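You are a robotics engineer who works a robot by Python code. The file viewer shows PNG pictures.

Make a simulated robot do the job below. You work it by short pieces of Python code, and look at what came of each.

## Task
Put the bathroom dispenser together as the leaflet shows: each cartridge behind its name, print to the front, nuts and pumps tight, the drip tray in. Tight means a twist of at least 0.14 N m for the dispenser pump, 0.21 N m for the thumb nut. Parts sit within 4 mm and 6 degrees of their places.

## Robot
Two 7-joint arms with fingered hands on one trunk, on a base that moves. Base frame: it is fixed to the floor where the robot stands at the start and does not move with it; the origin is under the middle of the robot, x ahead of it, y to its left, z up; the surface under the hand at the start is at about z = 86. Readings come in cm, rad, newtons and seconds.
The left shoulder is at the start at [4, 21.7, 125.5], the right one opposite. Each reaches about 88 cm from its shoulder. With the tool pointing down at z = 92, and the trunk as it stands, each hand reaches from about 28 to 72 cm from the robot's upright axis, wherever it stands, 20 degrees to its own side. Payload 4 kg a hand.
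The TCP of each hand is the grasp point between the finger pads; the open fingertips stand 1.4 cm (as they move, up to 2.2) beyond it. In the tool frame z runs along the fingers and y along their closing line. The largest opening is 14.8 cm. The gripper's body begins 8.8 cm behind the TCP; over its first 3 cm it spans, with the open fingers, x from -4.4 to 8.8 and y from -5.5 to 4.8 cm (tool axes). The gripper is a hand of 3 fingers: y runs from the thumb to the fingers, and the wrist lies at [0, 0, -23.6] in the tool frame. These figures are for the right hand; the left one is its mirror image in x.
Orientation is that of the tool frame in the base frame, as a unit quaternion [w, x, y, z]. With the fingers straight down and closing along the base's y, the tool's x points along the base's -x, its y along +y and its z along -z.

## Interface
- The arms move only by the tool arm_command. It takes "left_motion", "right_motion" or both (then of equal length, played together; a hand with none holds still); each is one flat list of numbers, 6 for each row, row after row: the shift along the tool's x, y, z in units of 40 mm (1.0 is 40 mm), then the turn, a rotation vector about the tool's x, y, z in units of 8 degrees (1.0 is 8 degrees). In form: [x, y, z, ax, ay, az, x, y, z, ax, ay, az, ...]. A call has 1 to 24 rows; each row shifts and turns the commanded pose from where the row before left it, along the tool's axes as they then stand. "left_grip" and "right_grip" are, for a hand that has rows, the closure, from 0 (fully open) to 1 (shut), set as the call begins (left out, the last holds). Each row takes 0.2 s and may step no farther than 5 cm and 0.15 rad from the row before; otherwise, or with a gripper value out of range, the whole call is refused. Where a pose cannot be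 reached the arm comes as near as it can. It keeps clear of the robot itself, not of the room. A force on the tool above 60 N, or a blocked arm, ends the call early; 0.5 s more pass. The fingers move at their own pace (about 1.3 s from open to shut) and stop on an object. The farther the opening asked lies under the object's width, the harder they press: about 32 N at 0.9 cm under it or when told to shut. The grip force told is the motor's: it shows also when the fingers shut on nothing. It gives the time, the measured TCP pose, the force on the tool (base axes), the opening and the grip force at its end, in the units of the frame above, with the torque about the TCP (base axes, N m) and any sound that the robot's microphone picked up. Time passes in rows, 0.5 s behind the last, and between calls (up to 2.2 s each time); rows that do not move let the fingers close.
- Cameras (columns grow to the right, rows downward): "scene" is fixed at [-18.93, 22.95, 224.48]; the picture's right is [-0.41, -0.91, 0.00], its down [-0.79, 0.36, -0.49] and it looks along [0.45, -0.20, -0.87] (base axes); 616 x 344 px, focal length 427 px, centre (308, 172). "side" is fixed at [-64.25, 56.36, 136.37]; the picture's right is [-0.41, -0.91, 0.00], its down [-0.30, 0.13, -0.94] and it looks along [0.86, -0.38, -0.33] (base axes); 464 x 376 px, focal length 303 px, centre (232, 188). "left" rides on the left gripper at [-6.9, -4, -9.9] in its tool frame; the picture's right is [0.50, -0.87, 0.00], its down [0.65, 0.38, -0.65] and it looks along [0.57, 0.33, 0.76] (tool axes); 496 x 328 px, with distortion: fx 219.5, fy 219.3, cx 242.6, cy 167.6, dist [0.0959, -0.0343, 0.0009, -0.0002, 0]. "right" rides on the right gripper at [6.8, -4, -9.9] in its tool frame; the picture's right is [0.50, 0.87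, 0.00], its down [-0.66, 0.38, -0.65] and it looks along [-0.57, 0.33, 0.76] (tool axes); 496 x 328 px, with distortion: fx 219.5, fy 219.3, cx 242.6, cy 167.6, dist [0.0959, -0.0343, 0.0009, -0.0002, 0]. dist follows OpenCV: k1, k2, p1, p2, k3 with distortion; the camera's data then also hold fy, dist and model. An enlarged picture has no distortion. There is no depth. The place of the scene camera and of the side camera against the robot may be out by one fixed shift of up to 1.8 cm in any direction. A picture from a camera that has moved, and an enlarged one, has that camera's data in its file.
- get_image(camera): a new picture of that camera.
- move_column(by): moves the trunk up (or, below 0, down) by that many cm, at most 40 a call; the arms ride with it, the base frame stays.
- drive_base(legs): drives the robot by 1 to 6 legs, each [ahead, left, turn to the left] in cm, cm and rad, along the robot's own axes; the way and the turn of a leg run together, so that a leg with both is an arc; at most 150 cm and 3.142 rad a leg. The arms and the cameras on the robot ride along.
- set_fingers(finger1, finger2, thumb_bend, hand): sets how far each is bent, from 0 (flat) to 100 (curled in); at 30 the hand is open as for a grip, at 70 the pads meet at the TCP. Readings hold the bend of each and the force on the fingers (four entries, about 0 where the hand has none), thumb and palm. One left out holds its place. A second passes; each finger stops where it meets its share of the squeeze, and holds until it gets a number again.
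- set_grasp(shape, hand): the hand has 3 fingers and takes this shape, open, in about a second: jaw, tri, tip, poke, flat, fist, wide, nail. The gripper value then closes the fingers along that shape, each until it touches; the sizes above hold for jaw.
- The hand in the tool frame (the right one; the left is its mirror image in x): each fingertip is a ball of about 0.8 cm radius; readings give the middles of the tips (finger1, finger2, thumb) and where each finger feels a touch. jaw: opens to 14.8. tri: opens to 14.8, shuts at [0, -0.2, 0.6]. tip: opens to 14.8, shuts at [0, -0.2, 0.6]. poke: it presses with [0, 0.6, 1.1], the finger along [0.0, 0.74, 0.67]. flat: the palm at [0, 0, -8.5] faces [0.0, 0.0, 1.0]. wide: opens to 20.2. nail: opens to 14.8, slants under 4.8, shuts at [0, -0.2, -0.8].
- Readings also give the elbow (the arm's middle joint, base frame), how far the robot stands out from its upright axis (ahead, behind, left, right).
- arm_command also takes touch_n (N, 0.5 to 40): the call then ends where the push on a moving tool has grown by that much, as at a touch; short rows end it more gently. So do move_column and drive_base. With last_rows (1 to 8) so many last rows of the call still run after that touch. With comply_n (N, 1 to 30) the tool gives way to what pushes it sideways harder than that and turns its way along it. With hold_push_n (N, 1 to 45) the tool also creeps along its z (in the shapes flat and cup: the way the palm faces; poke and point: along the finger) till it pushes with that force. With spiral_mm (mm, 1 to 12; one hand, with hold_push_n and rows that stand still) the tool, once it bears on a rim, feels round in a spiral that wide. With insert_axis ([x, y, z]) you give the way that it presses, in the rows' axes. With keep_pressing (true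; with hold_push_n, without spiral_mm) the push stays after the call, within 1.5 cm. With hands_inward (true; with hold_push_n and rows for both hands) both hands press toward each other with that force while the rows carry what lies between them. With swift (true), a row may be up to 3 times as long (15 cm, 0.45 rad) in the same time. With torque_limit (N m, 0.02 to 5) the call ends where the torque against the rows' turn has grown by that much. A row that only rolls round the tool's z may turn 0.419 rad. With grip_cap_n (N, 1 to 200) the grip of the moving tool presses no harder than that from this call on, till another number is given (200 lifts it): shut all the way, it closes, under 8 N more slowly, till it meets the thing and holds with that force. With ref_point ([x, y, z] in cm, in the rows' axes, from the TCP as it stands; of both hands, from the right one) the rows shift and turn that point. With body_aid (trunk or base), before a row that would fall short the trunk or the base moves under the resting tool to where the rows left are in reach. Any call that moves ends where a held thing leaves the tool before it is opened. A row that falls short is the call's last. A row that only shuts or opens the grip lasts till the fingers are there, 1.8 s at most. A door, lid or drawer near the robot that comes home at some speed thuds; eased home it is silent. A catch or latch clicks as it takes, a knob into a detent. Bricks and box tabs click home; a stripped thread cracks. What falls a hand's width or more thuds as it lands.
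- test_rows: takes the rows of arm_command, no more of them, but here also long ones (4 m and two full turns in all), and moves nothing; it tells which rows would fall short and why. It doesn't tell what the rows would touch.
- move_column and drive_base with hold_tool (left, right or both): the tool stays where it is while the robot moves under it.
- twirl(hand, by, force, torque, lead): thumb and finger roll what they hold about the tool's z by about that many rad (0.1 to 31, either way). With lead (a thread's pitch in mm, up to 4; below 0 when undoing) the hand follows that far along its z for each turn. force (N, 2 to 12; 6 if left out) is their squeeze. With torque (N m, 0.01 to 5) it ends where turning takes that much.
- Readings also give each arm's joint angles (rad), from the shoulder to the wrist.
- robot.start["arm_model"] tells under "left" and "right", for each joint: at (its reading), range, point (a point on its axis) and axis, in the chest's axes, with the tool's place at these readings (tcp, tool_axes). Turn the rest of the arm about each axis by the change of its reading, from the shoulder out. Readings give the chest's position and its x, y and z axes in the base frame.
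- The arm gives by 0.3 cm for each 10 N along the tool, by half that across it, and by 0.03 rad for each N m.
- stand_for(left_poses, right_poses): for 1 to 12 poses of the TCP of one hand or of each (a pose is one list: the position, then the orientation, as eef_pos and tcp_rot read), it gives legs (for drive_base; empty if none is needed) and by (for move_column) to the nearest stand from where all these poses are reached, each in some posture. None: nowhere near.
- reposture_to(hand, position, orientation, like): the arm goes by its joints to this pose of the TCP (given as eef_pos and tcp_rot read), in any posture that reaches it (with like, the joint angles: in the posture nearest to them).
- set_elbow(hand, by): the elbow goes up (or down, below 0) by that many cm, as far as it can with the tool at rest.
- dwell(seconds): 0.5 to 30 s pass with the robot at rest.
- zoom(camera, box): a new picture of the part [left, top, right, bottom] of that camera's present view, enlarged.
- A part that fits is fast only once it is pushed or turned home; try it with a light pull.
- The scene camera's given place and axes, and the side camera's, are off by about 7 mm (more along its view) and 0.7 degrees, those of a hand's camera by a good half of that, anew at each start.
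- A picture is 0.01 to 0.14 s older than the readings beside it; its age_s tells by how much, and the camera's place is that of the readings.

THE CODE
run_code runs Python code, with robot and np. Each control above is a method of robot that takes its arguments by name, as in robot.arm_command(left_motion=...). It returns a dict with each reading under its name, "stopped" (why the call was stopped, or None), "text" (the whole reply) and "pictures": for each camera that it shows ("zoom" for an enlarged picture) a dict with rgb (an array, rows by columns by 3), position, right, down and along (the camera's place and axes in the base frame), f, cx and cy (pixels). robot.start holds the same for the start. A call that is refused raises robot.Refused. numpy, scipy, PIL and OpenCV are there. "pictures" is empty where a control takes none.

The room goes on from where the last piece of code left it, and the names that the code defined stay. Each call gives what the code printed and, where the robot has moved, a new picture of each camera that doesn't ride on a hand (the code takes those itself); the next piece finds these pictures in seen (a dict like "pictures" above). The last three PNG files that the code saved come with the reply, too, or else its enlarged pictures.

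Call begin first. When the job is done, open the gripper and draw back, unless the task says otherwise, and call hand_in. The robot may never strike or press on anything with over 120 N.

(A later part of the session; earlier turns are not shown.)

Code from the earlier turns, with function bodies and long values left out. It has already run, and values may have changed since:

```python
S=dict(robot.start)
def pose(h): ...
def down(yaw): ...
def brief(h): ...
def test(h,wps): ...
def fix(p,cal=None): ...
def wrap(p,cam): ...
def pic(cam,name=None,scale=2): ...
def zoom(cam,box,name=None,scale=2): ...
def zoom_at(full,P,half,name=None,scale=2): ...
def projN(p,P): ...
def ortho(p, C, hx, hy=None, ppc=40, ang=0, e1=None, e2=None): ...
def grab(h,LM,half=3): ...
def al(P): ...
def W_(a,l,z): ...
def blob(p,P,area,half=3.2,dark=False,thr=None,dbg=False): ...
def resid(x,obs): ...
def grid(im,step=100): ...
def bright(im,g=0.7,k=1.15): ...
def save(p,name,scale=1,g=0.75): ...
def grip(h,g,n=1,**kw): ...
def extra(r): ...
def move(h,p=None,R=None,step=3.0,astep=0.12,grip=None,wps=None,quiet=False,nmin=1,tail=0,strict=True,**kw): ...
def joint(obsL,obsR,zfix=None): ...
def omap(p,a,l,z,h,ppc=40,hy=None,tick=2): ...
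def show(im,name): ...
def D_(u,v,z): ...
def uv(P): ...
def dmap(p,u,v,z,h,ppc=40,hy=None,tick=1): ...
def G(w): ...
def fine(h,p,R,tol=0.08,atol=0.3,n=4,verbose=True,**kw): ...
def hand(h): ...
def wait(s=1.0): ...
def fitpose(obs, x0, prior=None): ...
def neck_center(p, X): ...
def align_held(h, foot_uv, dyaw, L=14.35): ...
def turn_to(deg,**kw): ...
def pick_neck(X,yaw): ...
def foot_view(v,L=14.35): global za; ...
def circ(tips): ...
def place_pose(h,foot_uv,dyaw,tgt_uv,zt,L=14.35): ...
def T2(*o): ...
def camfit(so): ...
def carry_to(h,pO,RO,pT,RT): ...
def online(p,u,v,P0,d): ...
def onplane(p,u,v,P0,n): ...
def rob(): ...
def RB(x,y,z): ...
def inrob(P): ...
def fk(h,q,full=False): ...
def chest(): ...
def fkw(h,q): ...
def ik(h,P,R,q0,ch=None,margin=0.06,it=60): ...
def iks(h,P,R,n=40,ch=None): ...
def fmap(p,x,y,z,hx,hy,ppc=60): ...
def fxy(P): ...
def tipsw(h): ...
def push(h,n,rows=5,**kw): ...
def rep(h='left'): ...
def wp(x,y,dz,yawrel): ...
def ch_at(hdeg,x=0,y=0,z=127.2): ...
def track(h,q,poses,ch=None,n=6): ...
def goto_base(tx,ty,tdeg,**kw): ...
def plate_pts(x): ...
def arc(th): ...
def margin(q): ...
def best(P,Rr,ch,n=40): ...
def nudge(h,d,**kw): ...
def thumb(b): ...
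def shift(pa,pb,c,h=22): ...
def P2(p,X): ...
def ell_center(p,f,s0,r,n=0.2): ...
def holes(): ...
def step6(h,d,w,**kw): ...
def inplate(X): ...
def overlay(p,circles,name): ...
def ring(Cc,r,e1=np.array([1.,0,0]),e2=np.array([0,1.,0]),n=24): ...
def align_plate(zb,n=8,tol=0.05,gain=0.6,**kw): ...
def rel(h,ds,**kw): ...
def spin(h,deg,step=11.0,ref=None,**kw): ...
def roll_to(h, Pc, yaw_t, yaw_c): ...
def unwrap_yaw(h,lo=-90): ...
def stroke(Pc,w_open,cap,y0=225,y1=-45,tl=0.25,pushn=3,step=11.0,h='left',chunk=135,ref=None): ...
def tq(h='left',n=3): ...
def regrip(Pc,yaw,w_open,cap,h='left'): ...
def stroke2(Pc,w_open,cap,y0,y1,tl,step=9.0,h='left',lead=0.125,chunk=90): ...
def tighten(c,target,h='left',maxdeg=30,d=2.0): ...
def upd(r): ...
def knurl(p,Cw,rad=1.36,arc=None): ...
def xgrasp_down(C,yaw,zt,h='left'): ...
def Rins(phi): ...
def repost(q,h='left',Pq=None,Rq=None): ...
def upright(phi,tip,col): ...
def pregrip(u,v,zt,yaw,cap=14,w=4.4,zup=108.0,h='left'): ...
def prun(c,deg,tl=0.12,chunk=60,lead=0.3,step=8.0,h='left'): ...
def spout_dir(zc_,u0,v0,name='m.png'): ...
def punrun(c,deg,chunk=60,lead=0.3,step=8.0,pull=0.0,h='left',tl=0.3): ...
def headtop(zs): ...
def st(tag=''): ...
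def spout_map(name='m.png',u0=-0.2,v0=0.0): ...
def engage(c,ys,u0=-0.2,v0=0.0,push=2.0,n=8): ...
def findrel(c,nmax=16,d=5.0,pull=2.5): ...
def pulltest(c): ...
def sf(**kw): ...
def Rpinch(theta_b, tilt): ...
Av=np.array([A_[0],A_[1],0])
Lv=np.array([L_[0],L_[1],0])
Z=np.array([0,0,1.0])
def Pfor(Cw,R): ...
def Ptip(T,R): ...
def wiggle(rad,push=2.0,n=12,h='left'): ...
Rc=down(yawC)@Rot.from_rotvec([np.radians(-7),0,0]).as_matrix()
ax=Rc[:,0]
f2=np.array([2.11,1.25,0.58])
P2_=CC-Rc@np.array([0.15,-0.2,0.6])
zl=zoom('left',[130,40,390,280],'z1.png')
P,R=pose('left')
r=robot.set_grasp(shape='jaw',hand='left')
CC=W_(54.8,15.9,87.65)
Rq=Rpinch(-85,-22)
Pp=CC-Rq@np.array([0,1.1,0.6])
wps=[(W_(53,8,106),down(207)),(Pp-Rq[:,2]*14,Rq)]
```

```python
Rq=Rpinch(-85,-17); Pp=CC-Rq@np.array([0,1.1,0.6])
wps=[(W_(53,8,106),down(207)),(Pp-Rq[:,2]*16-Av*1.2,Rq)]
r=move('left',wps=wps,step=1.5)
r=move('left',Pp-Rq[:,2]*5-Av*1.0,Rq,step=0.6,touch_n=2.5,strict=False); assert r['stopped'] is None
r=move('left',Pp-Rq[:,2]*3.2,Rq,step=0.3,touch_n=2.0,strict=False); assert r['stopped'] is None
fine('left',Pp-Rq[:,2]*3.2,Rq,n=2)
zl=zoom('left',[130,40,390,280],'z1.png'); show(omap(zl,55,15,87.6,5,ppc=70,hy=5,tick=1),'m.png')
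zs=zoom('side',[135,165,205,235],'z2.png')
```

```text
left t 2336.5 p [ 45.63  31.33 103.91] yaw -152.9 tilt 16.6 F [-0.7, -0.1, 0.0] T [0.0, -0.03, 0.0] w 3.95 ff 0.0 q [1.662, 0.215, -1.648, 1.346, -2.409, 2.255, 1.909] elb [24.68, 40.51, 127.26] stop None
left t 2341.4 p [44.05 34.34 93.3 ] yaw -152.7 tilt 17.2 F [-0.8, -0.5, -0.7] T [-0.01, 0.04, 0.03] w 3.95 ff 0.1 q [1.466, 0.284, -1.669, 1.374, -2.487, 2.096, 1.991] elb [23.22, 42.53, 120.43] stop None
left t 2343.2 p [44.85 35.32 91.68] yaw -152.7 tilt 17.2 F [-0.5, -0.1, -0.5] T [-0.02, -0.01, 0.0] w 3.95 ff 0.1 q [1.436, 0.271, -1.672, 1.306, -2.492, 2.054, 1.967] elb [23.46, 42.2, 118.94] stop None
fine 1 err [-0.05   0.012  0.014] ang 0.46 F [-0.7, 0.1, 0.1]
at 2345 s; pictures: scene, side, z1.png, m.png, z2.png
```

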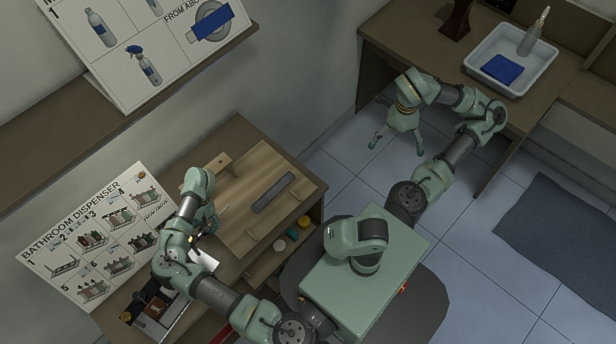

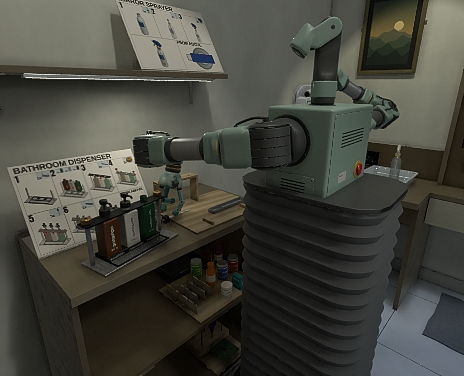

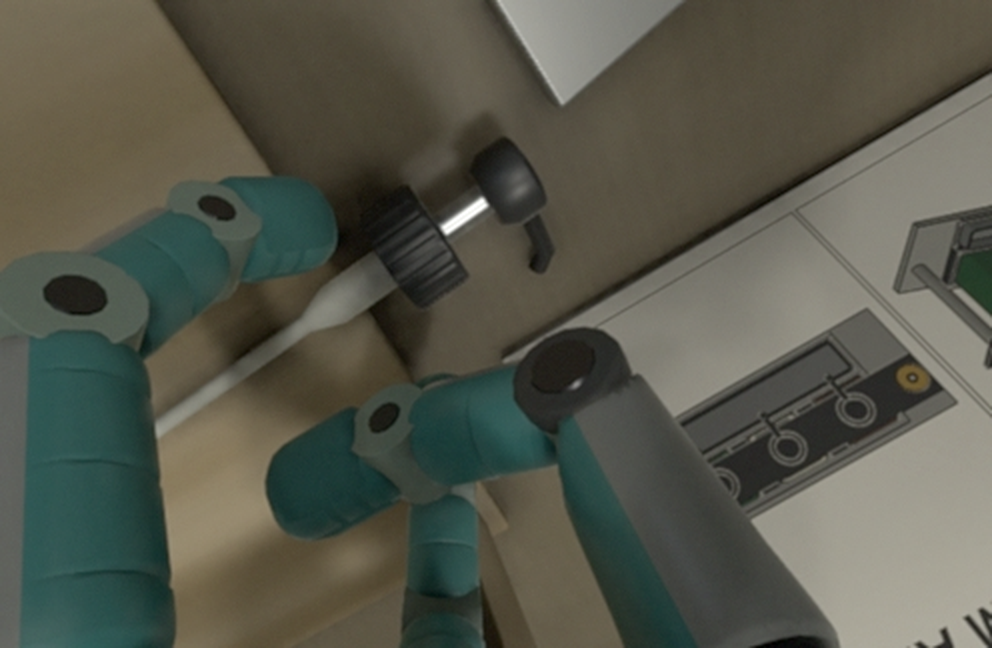

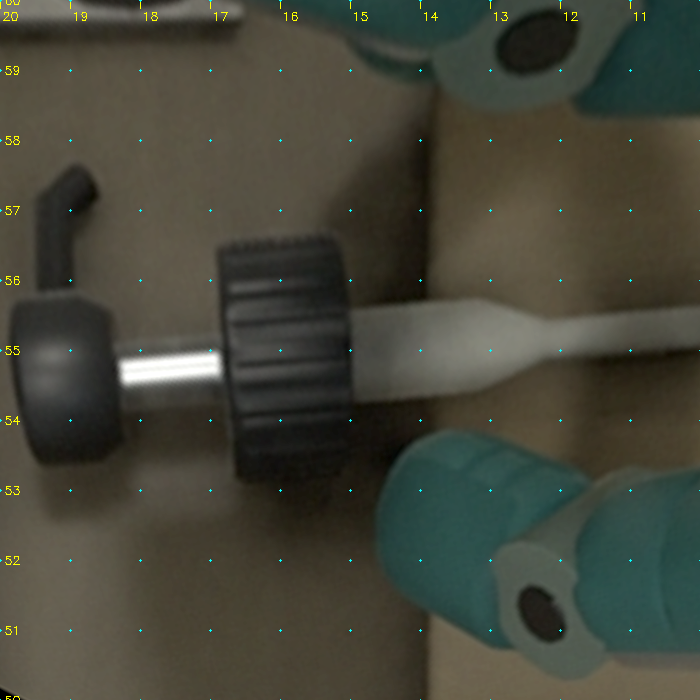

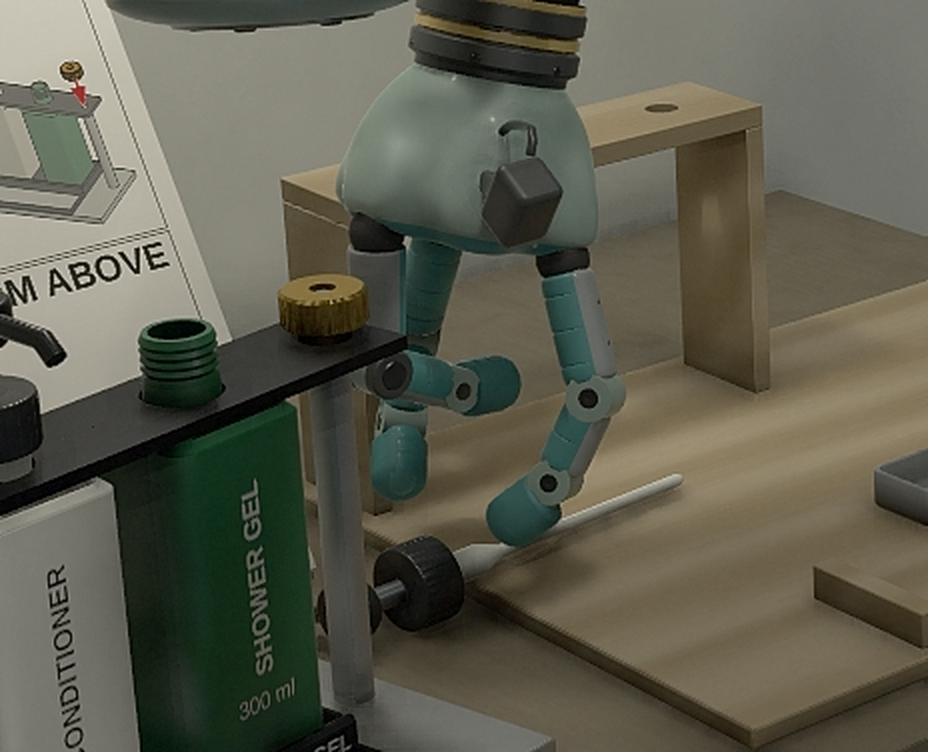

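```python
CC=W_(54.88,15.9,87.68); Pp=CC-Rq@np.array([0,1.05,0.6])
r=move('left',Pp,Rq,step=0.25,touch_n=2.0,strict=False)
print([np.round(al(t),2) for t in tipsw('left')],S['left_finger forces'])
assert max(S['left_finger forces'])<1
for b in (58.5,60.5,62,63):
    sf(finger1=b,finger2=b)
    if min(S['left_finger forces'][:2])>4: break
print([np.round(al(t),2) for t in tipsw('left')])
zl=zoom('left',[140,70,360,270],'z1.png')
zs=zoom('side',[135,165,205,235],'z2.png')
```

```text
left t 2347.6 p [44.65 35.88 88.58] yaw -152.9 tilt 16.9 F [-0.4, 0.6, 0.6] T [0.04, 0.0, 0.0] w 3.95 ff 0.1 q [1.398, 0.274, -1.7, 1.276, -2.475, 1.97, 1.995] elb [23.27, 42.11, 117.69] stop None
[array([52.04, 14.85, 87.51]), array([57.94, 15.37, 87.56]), array([55.21, 12.76, 91.41])] [0.0, 0.1, 0.1, 0.1, 0.0, 0.1]
{'finger1': 58.5, 'finger2': 58.5} [58.0, 58.0, 100.0] [[-2.56, 1.46, 0.63], [2.68, 1.52, 0.57], [0.04, 2.81, -3.81]] [0.0, 0.0, 0.0] F [0.4, -0.2, 0.4] []
{'finger1': 60.5, 'finger2': 60.5} [60.0, 60.0, 99.0] [[-2.33, 1.35, 0.64], [2.31, 1.25, 0.62], [0.04, 2.81, -3.81]] [0.1, 0.1, 0.0] F [0.4, -0.2, -0.9] []
{'finger1': 62, 'finger2': 62} [62.0, 61.0, 99.0] [[-2.13, 1.12, 0.56], [2.12, 1.21, 0.62], [0.04, 2.81, -3.81]] [7.9, 8.0, 0.0] F [0.6, -0.3, 0.6] []
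[array([52.79, 15.44, 87.7 ]), array([57.03, 15.75, 87.62]), array([55.2 , 12.76, 91.39])]
at 2351 s; pictures: scene, side, z1.png, z2.png
```

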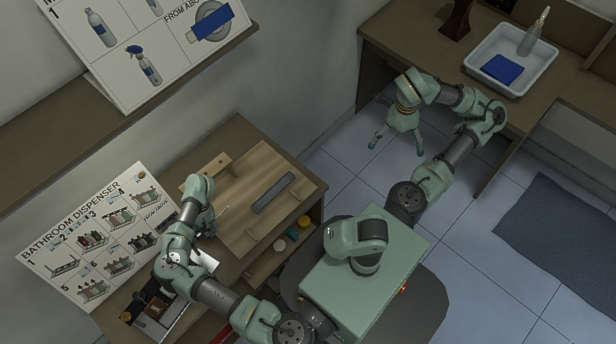

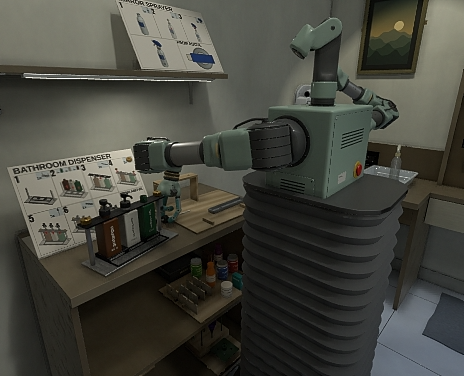

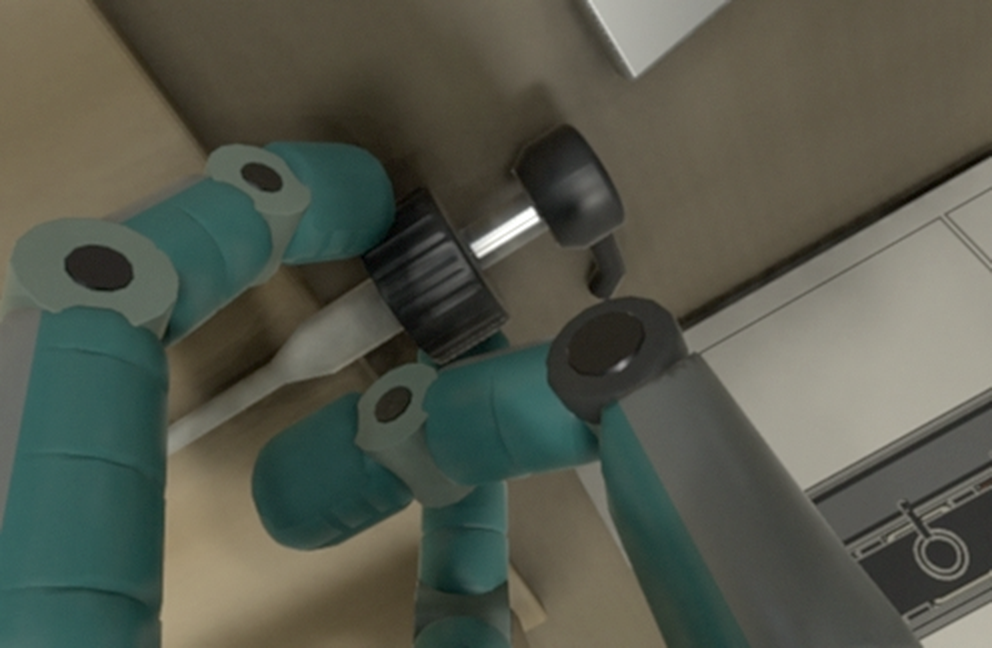

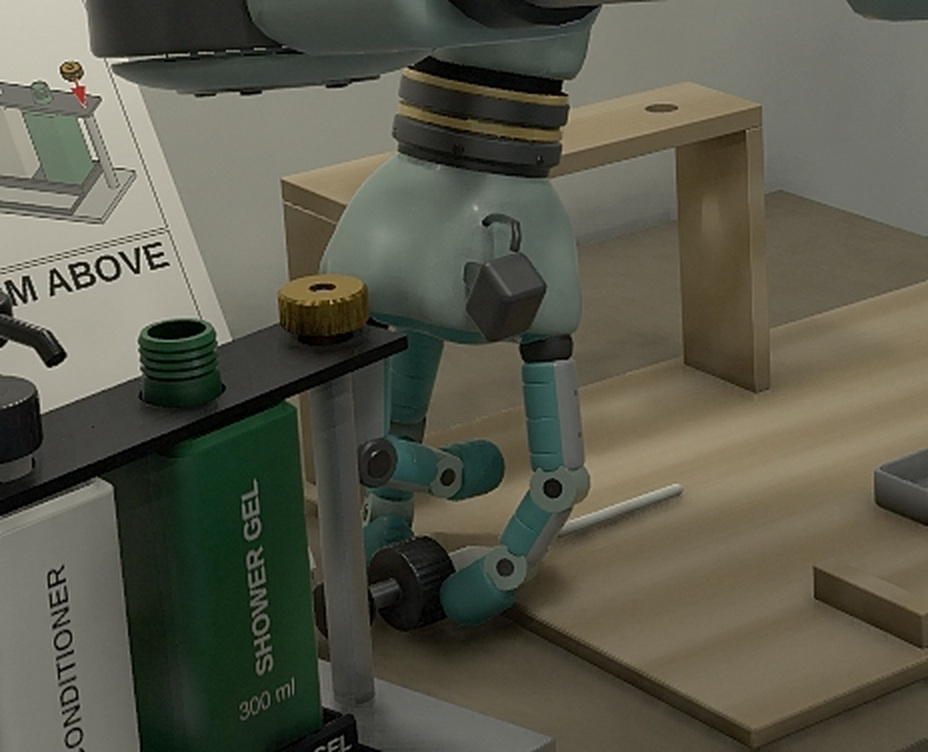

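```python
r=rel('left',[Z*0.3-Lv*0.03]*9,touch_n=3); assert r['stopped'] is None
zs=zoom('side',[135,165,205,235],'z1.png')
r=rel('left',[-Lv*0.55-Av*0.09]*18,touch_n=3); assert r['stopped'] is None
r=rel('left',[-Z*0.2]*12,touch_n=1.6); brief('left'); print(S['left_finger forces'])
zs=zoom('side',[150,170,230,240],'z2.png'); zl=zoom('left',[140,70,360,270],'z3.png')
```

```text
rel None None
rel None None
rel stopped in row 12 (left hand): the force on the tool changed by as much as was asked; the commanded pose now lies on the row's line, as far along as the tool got None
left t 2360.9 p [46.96 25.88 89.33] yaw -152.9 tilt 16.9 F [-0.6, -0.2, 2.4] T [0.0, -0.02, 0.02] w 3.82 ff 2.5 q [1.405, 0.056, -1.702, 1.189, -2.464, 2.03, 2.087] elb [26.94, 35.17, 117.85] stop stopped in row 12 (left hand): the force on the tool changed by as much as was asked; the commanded pose now lies on the row's line, as far along as the tool got
[2.2, 2.6, 0.0, 0.0, 0.0, 0.1]
at 2361 s; pictures: scene, side, z1.png, z2.png, z3.png
```

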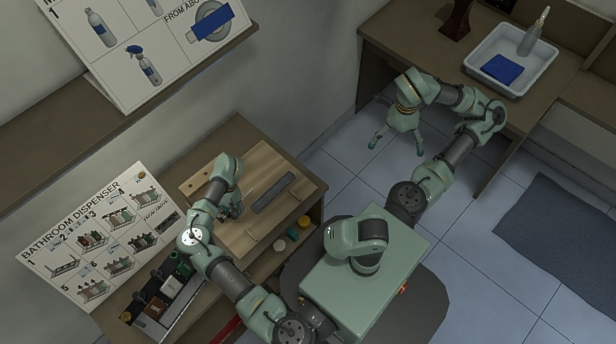

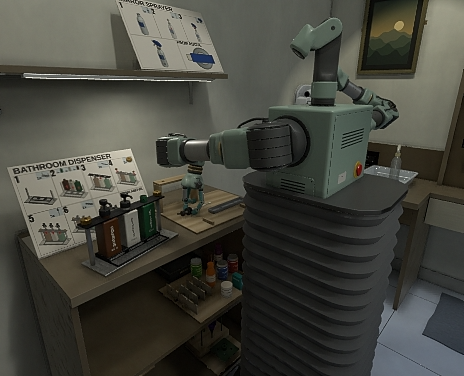

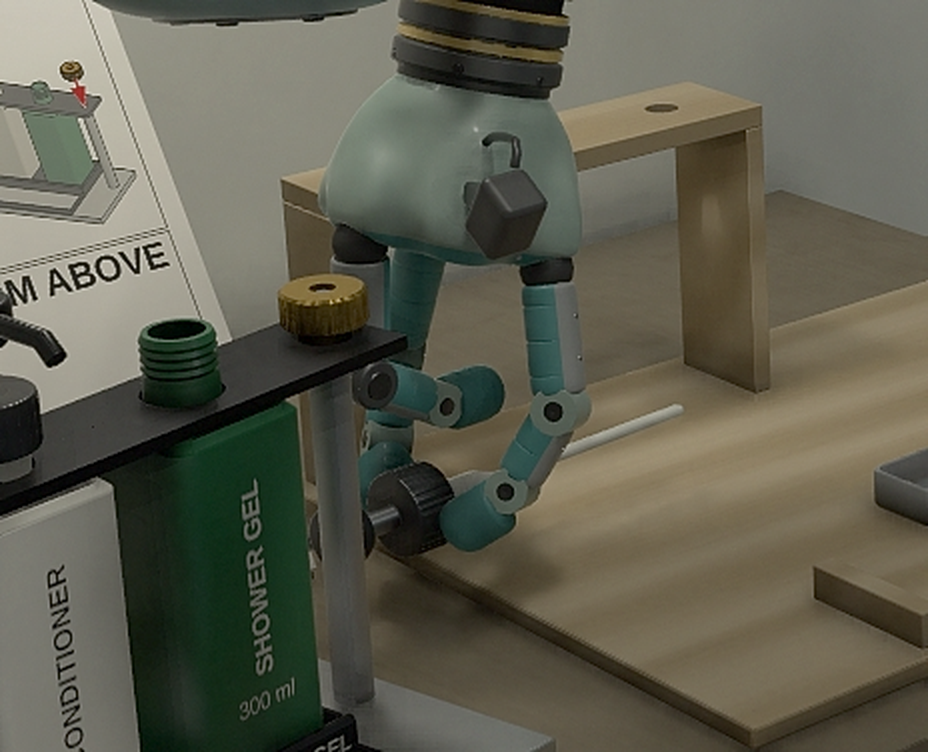

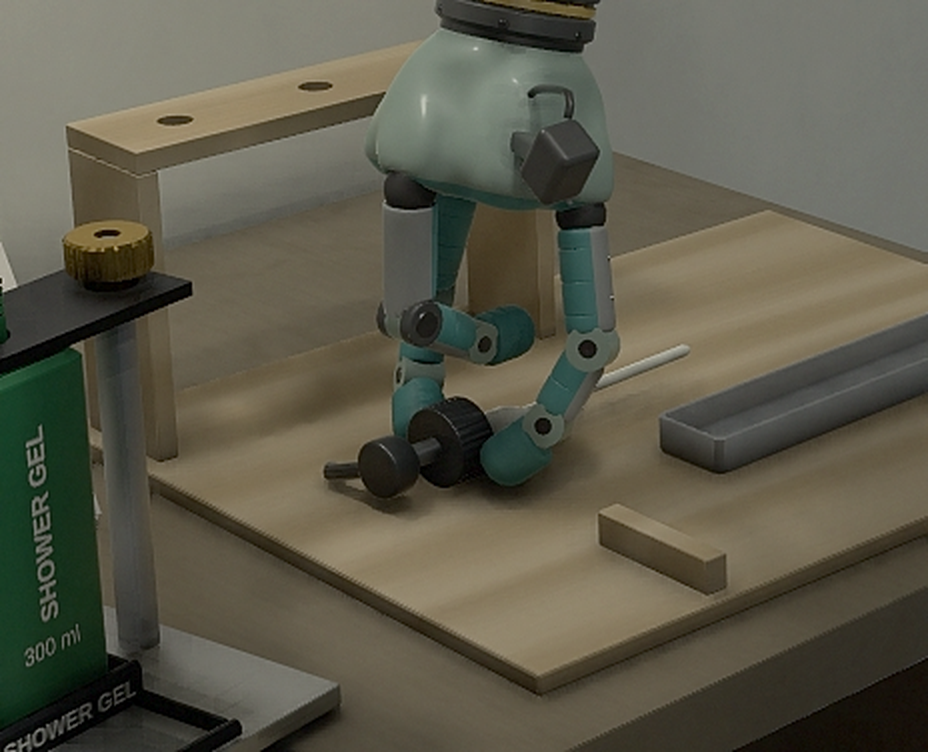

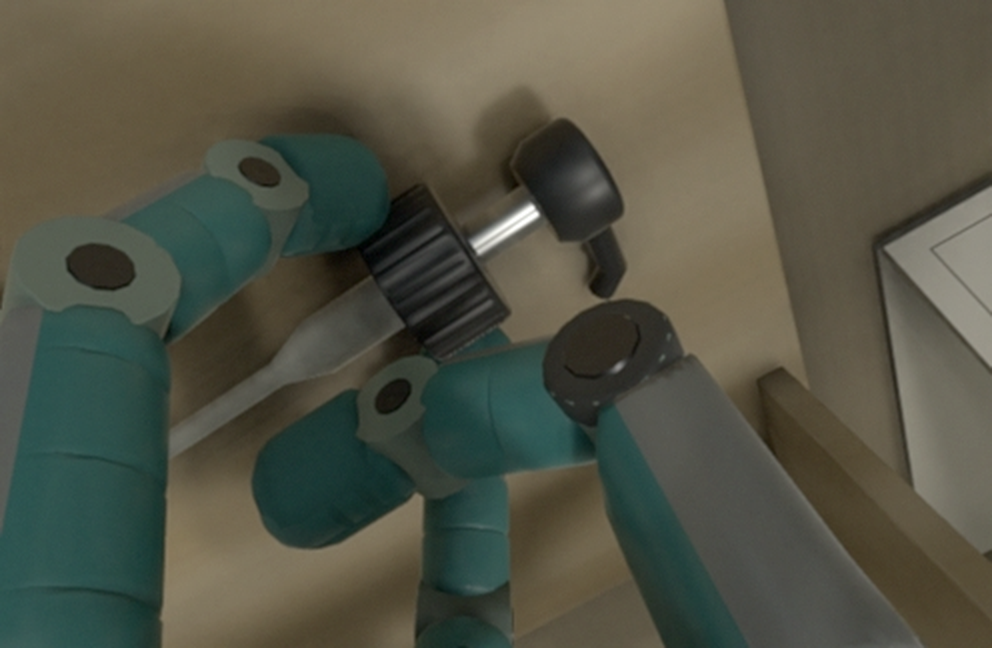

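```python
r=rel('left',[Z*0.1,[0,0,0]])
sf(finger1=60,finger2=60); sf(finger1=55,finger2=55)
r=rel('left',[-Rq[:,2]*0.7]*10,touch_n=3)
r=move('left',wps=[(W_(51,4,104),down(200))],step=1.5)
r=robot.set_grasp(shape='jaw',hand='left'); upd(r)
sf(finger1=56,finger2=61.3,thumb_bend=56); sf(finger1=56,finger2=61.3,thumb_bend=56)
wps=[(W_(51,5,104),down(117)),(W_(52.6,6,95),down(117))]
r=move('left',wps=wps,step=1.5,astep=0.14)
pl=pic('left','l.png'); zl=zoom_at(pl,W_(54,4,88.4),9)
show(omap(zl,54,3,88.42,9,ppc=55,hy=5,tick=1),'m.png')
```

```text
rel None None
{'finger1': 60, 'finger2': 60} [60.0, 60.0, 100.0] [[-2.28, 1.39, 0.6], [2.25, 1.32, 0.66], [0.04, 2.81, -3.81]] [0.1, 0.2, 0.0] F [0.8, -0.1, 0.0] []
{'finger1': 55, 'finger2': 55} [55.0, 55.0, 99.0] [[-3.08, 1.82, 0.58], [3.1, 1.88, 0.6], [0.04, 2.81, -3.81]] [0.0, 0.0, 0.1] F [-0.5, 0.0, 0.4] []
rel None None
left t 2369.3 p [ 45.82  22.84 104.1 ] yaw -159.9 tilt 0.5 F [0.5, 0.0, 0.6] T [-0.02, -0.03, -0.03] w 3.99 ff 0.0 q [1.578, 0.23, -1.459, 1.506, -2.283, 2.079, 2.053] elb [24.63, 41.47, 124.85] stop None
{'finger1': 56, 'finger2': 61.3, 'thumb_bend': 56} [55.0, 61.0, 56.0] [[-2.99, 1.91, 0.61], [2.2, 1.33, 0.6], [-0.04, -3.38, 0.71]] [0.0, 0.0, 0.1] F [-0.8, -0.4, 0.2] []
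{'finger1': 56, 'finger2': 61.3, 'thumb_bend': 56} [56.0, 61.0, 56.0] [[-3.05, 1.7, 0.57], [2.2, 1.17, 0.64], [-0.04, -3.38, 0.71]] [0.1, 0.0, 0.0] F [0.3, 0.2, 0.3] []
left t 2376.5 p [46.59 25.09 95.01] yaw 117.0 tilt 0.3 F [0.1, -0.1, 0.7] T [0.01, -0.02, 0.0] w 4.43 ff 0.0 q [1.522, 0.257, -1.674, 1.447, -2.138, 1.74, 0.691] elb [24.07, 42.04, 122.44] stop None
at 2377 s; pictures: scene, side, l.png, m.png
```

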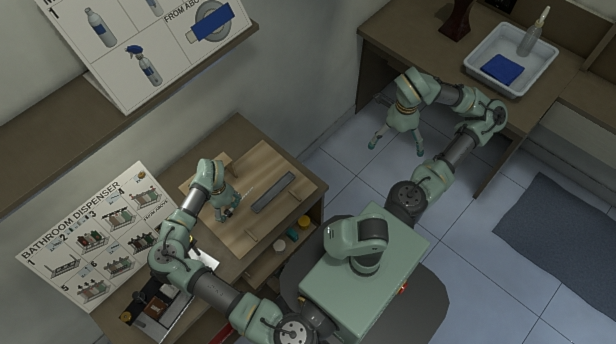

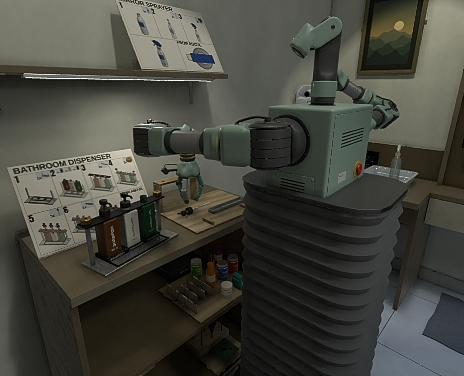

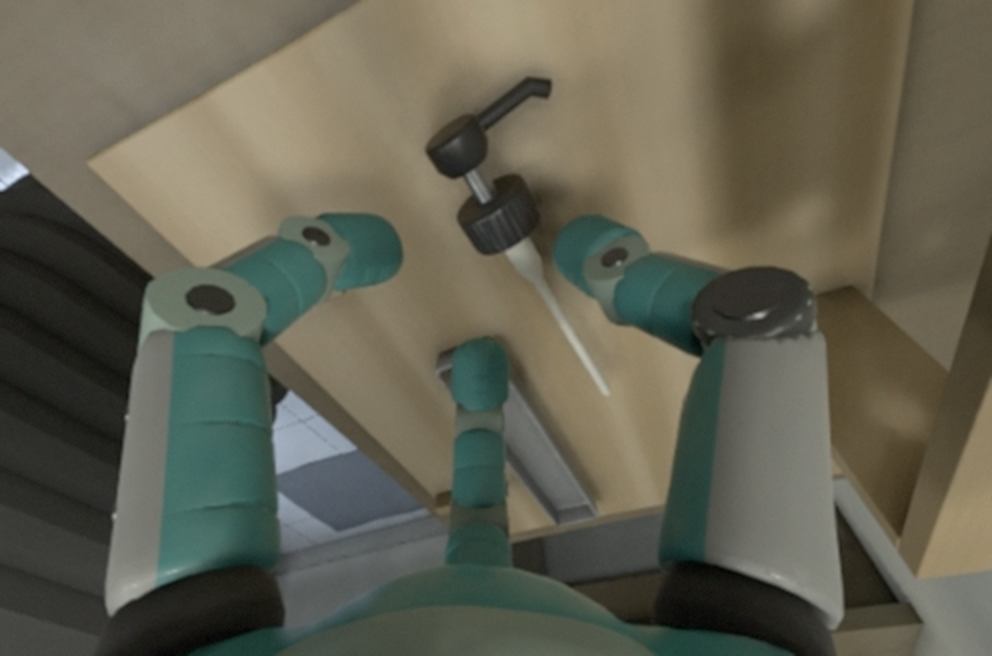

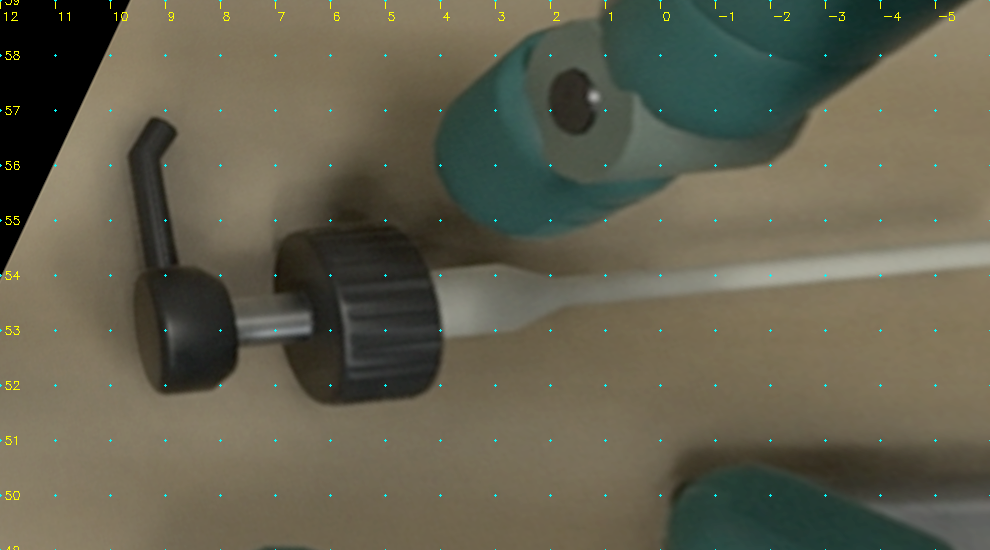

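```python
CC=W_(53.32,5.5,88.42)
Rr=xgrasp_down(CC,117.4,89.05)
P,R=pose('left'); ct=R.T@(CC-P); print('collar in tool',np.round(ct,2))
d=R@np.array([ct[0]-0.15,ct[1]+0.15,0])
r=rel('left',[d/2]*2+[[0,0,0]])
print([np.round(al(t),2) for t in tipsw('left')])
for b in (59,61,62.5,64,65):
    thumb(b)
    if S['left_finger forces'][4]>9: break
zl=zoom('left',[150,70,370,270],'z1.png'); zs=zoom('side',[160,180,220,230],'z2.png')
```

```text
left t 2378.2 p [46.56 24.91 91.74] yaw 117.3 tilt 0.3 F [0.3, -0.4, -0.4] T [0.01, 0.01, -0.01] w 4.43 ff 0.0 q [1.464, 0.239, -1.688, 1.41, -2.164, 1.693, 0.707] elb [24.41, 41.17, 120.18] stop None
fine 1 err [ 0.025  0.019 -0.05 ] ang 0.27 F [-0.7, -0.2, -0.2]
left t 2382.5 p [46.77 25.15 89.17] yaw 117.3 tilt 0.3 F [0.5, -0.2, -0.1] T [-0.02, 0.02, 0.0] w 4.43 ff 0.1 q [1.419, 0.236, -1.702, 1.391, -2.194, 1.649, 0.723] elb [23.99, 41.17, 118.69] stop None
[array([50.81,  8.68, 88.59]), array([51.83,  3.5 , 88.53]), array([56.15,  6.15, 88.48])] [0.1, 0.1, 0.0, 0.0, 0.0, 0.0]
collar in tool [ 0.35 -0.5   0.75]
rel None None
[array([51.11,  8.48, 88.54]), array([52.13,  3.3 , 88.47]), array([56.45,  5.96, 88.43])]
59 bend [56.0, 61.0, 59.0] ff [0.0, 0.0, 0.0, 0.1, 0.0, 0.0] tips [[-3.05, 1.7, 0.57], [2.2, 1.17, 0.64], [-0.03, -2.81, 0.56]] touch None F [0.3, -0.2, -0.3] z 89.06
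61 bend [56.0, 61.0, 61.0] ff [0.1, 0.1, 0.0, 0.0, 0.1, 0.0] tips [[-3.05, 1.7, 0.57], [2.2, 1.17, 0.64], [0.04, -2.54, 0.58]] touch None F [-0.1, 0.6, 0.1] z 89.06
62.5 bend [56.0, 61.0, 61.0] ff [1.0, 1.3, 0.0, 0.0, 2.5, 0.0] tips [[-2.97, 1.63, 0.64], [2.12, 1.05, 0.61], [0.11, -2.42, 0.56]] touch [[-2.91, 0.91, 0.52], [2.1, 0.5, 0.6], [-0.06, -1.64, 0.61]] F [0.0, -0.2, 0.3] z 89.05
64 bend [55.0, 60.0, 64.0] ff [4.1, 5.0, 0.0, 0.0, 8.7, 0.0] tips [[-3.0, 1.85, 0.65], [2.04, 1.45, 0.65], [0.02, -1.95, 0.54]] touch [[-2.97, 1.24, 0.57], [2.23, 0.9, 0.67], [0.04, -1.35, 0.73]] F [0.0, -0.1, 1.3] z 89.07
65 bend [56.0, 60.0, 65.0] ff [5.3, 6.8, 0.1, 0.1, 11.7, 0.1] tips [[-2.88, 1.84, 0.79], [2.13, 1.29, 0.73], [0.03, -1.93, 0.75]] touch [[-2.87, 1.33, 0.51], [2.24, 0.79, 0.72], [0.0, -1.37, 0.82]] F [-0.4, -0.1, 2.0] z 89.18
at 2388 s; pictures: scene, side, z1.png, z2.png
```

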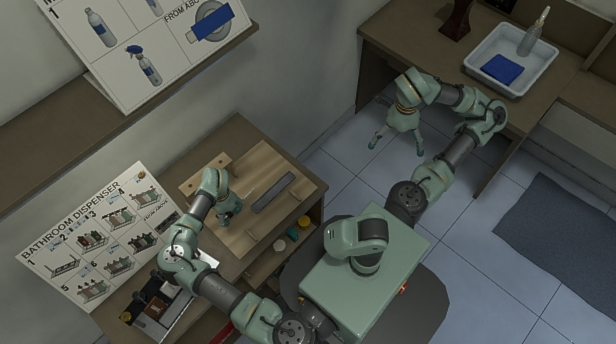

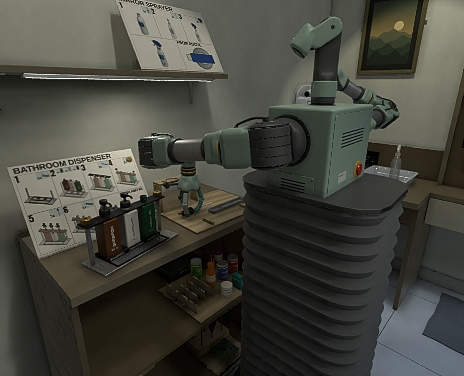

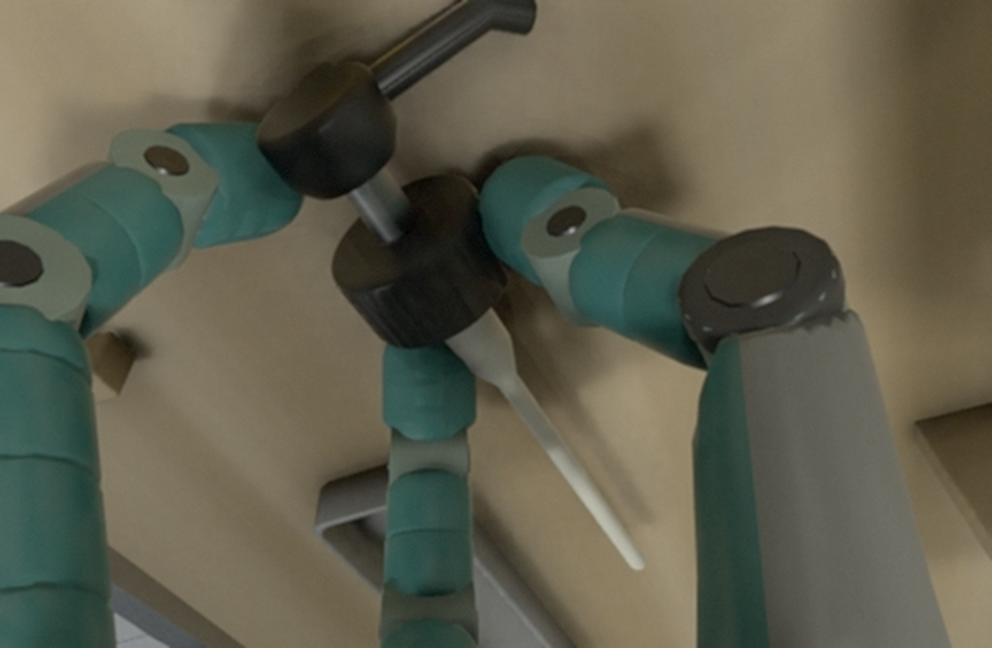

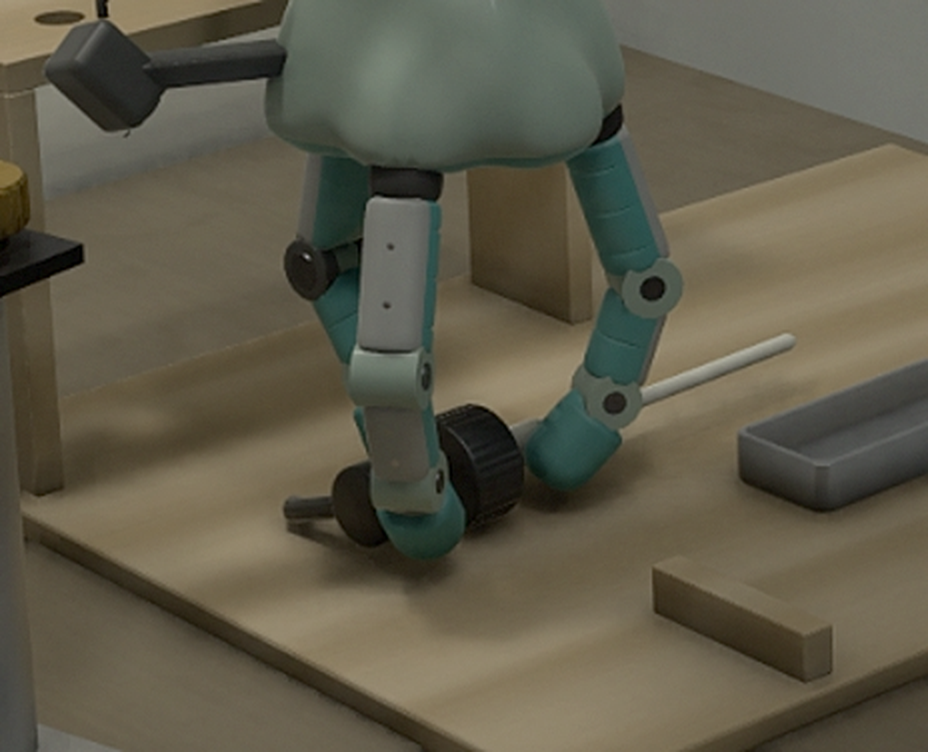

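```python
r=rel('left',[Z*0.15]*4); wait(3.0)
print(S['left_finger forces'],S['left_fingertips'],S['left_mean force'])
zl=zoom('left',[150,70,370,270],'z1.png'); zs=zoom('side',[160,180,220,230],'z2.png')
```

```text
rel None None
[4.8, 6.1, 0.1, 0.0, 11.0, 0.1] [[-3.16, 1.83, 0.62], [2.13, 1.48, 0.52], [-0.03, -1.86, 0.64]] [0.15, -0.03, -0.03]
at 2393 s; pictures: scene, side, z1.png, z2.png
```

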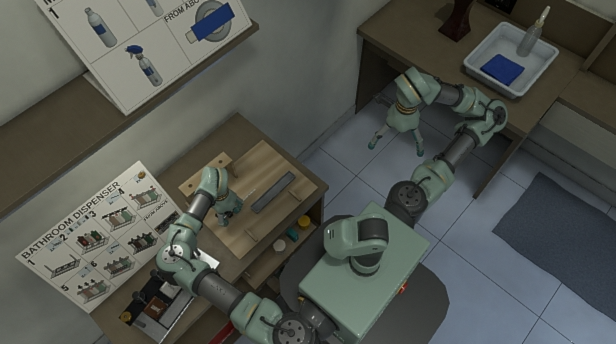

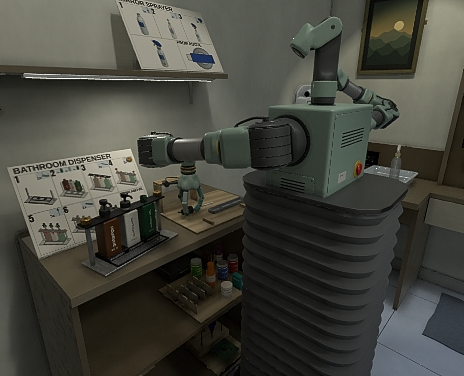

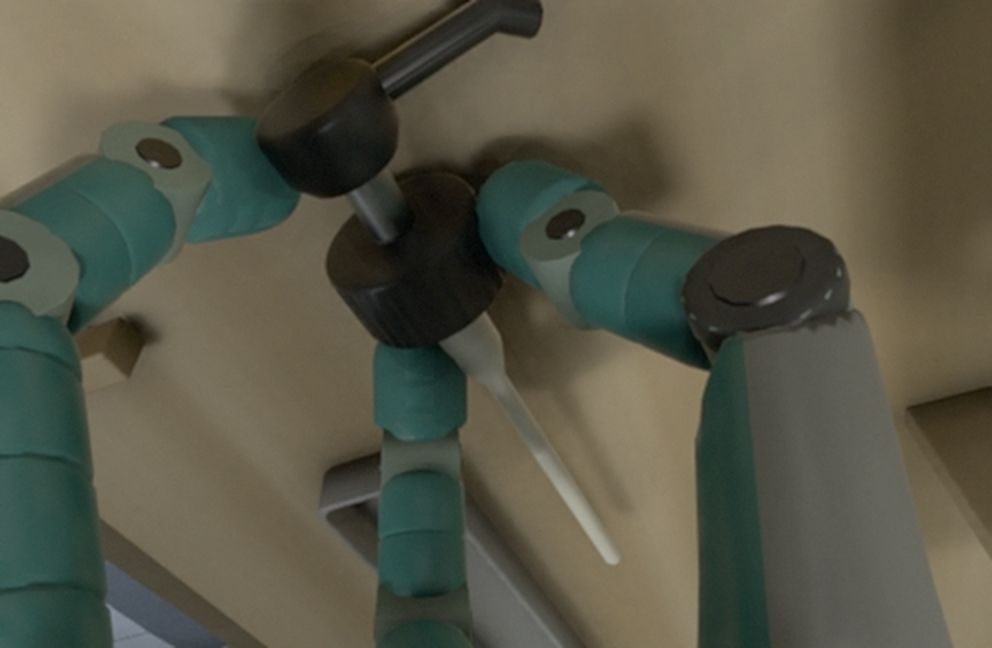

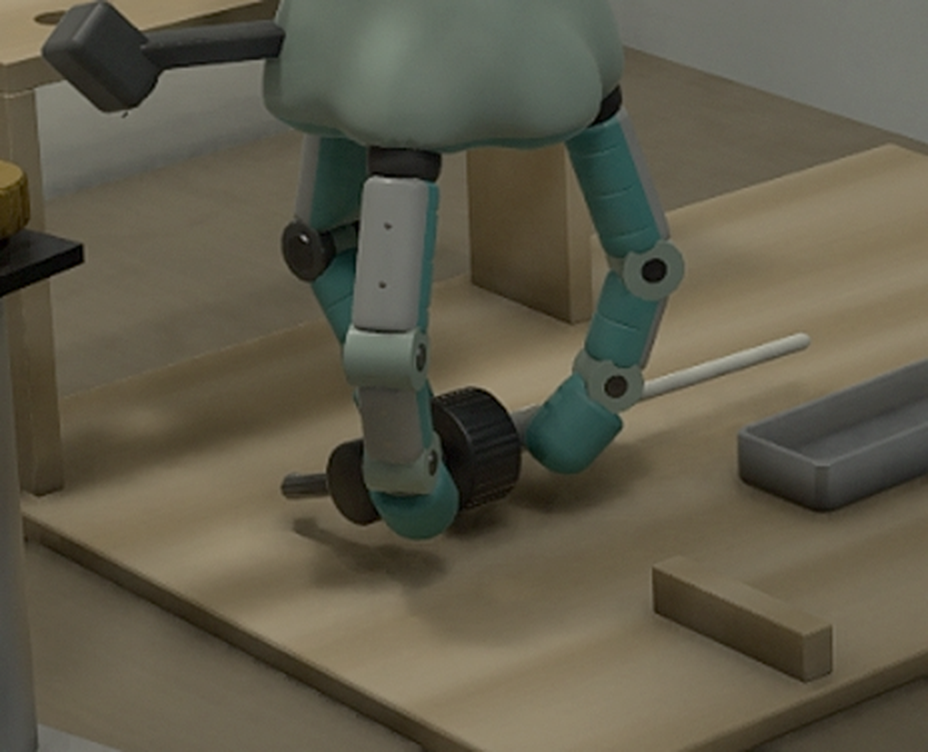

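```python
r=rel('left',[Z*0.5,Z*0.5,[0,0,0]]); za=zoom('left',[150,70,370,270],'z1.png')
wait(10.0); r=rel('left',[Z*1.0,-Z*1.0,Z*1.0,-Z*1.0,[0,0,0]]); wait(2)
zb=zoom('left',[150,70,370,270],'z2.png')
print(S['left_finger forces'],S['left_fingertips'])
zs=zoom('side',[160,180,220,230],'z3.png')
```

```text
rel None None
rel None None
[4.9, 6.2, 0.0, 0.1, 11.0, 0.0] [[-3.16, 1.83, 0.62], [2.13, 1.48, 0.52], [-0.03, -1.86, 0.64]]
at 2407 s; pictures: scene, side, z1.png, z2.png, z3.png
```

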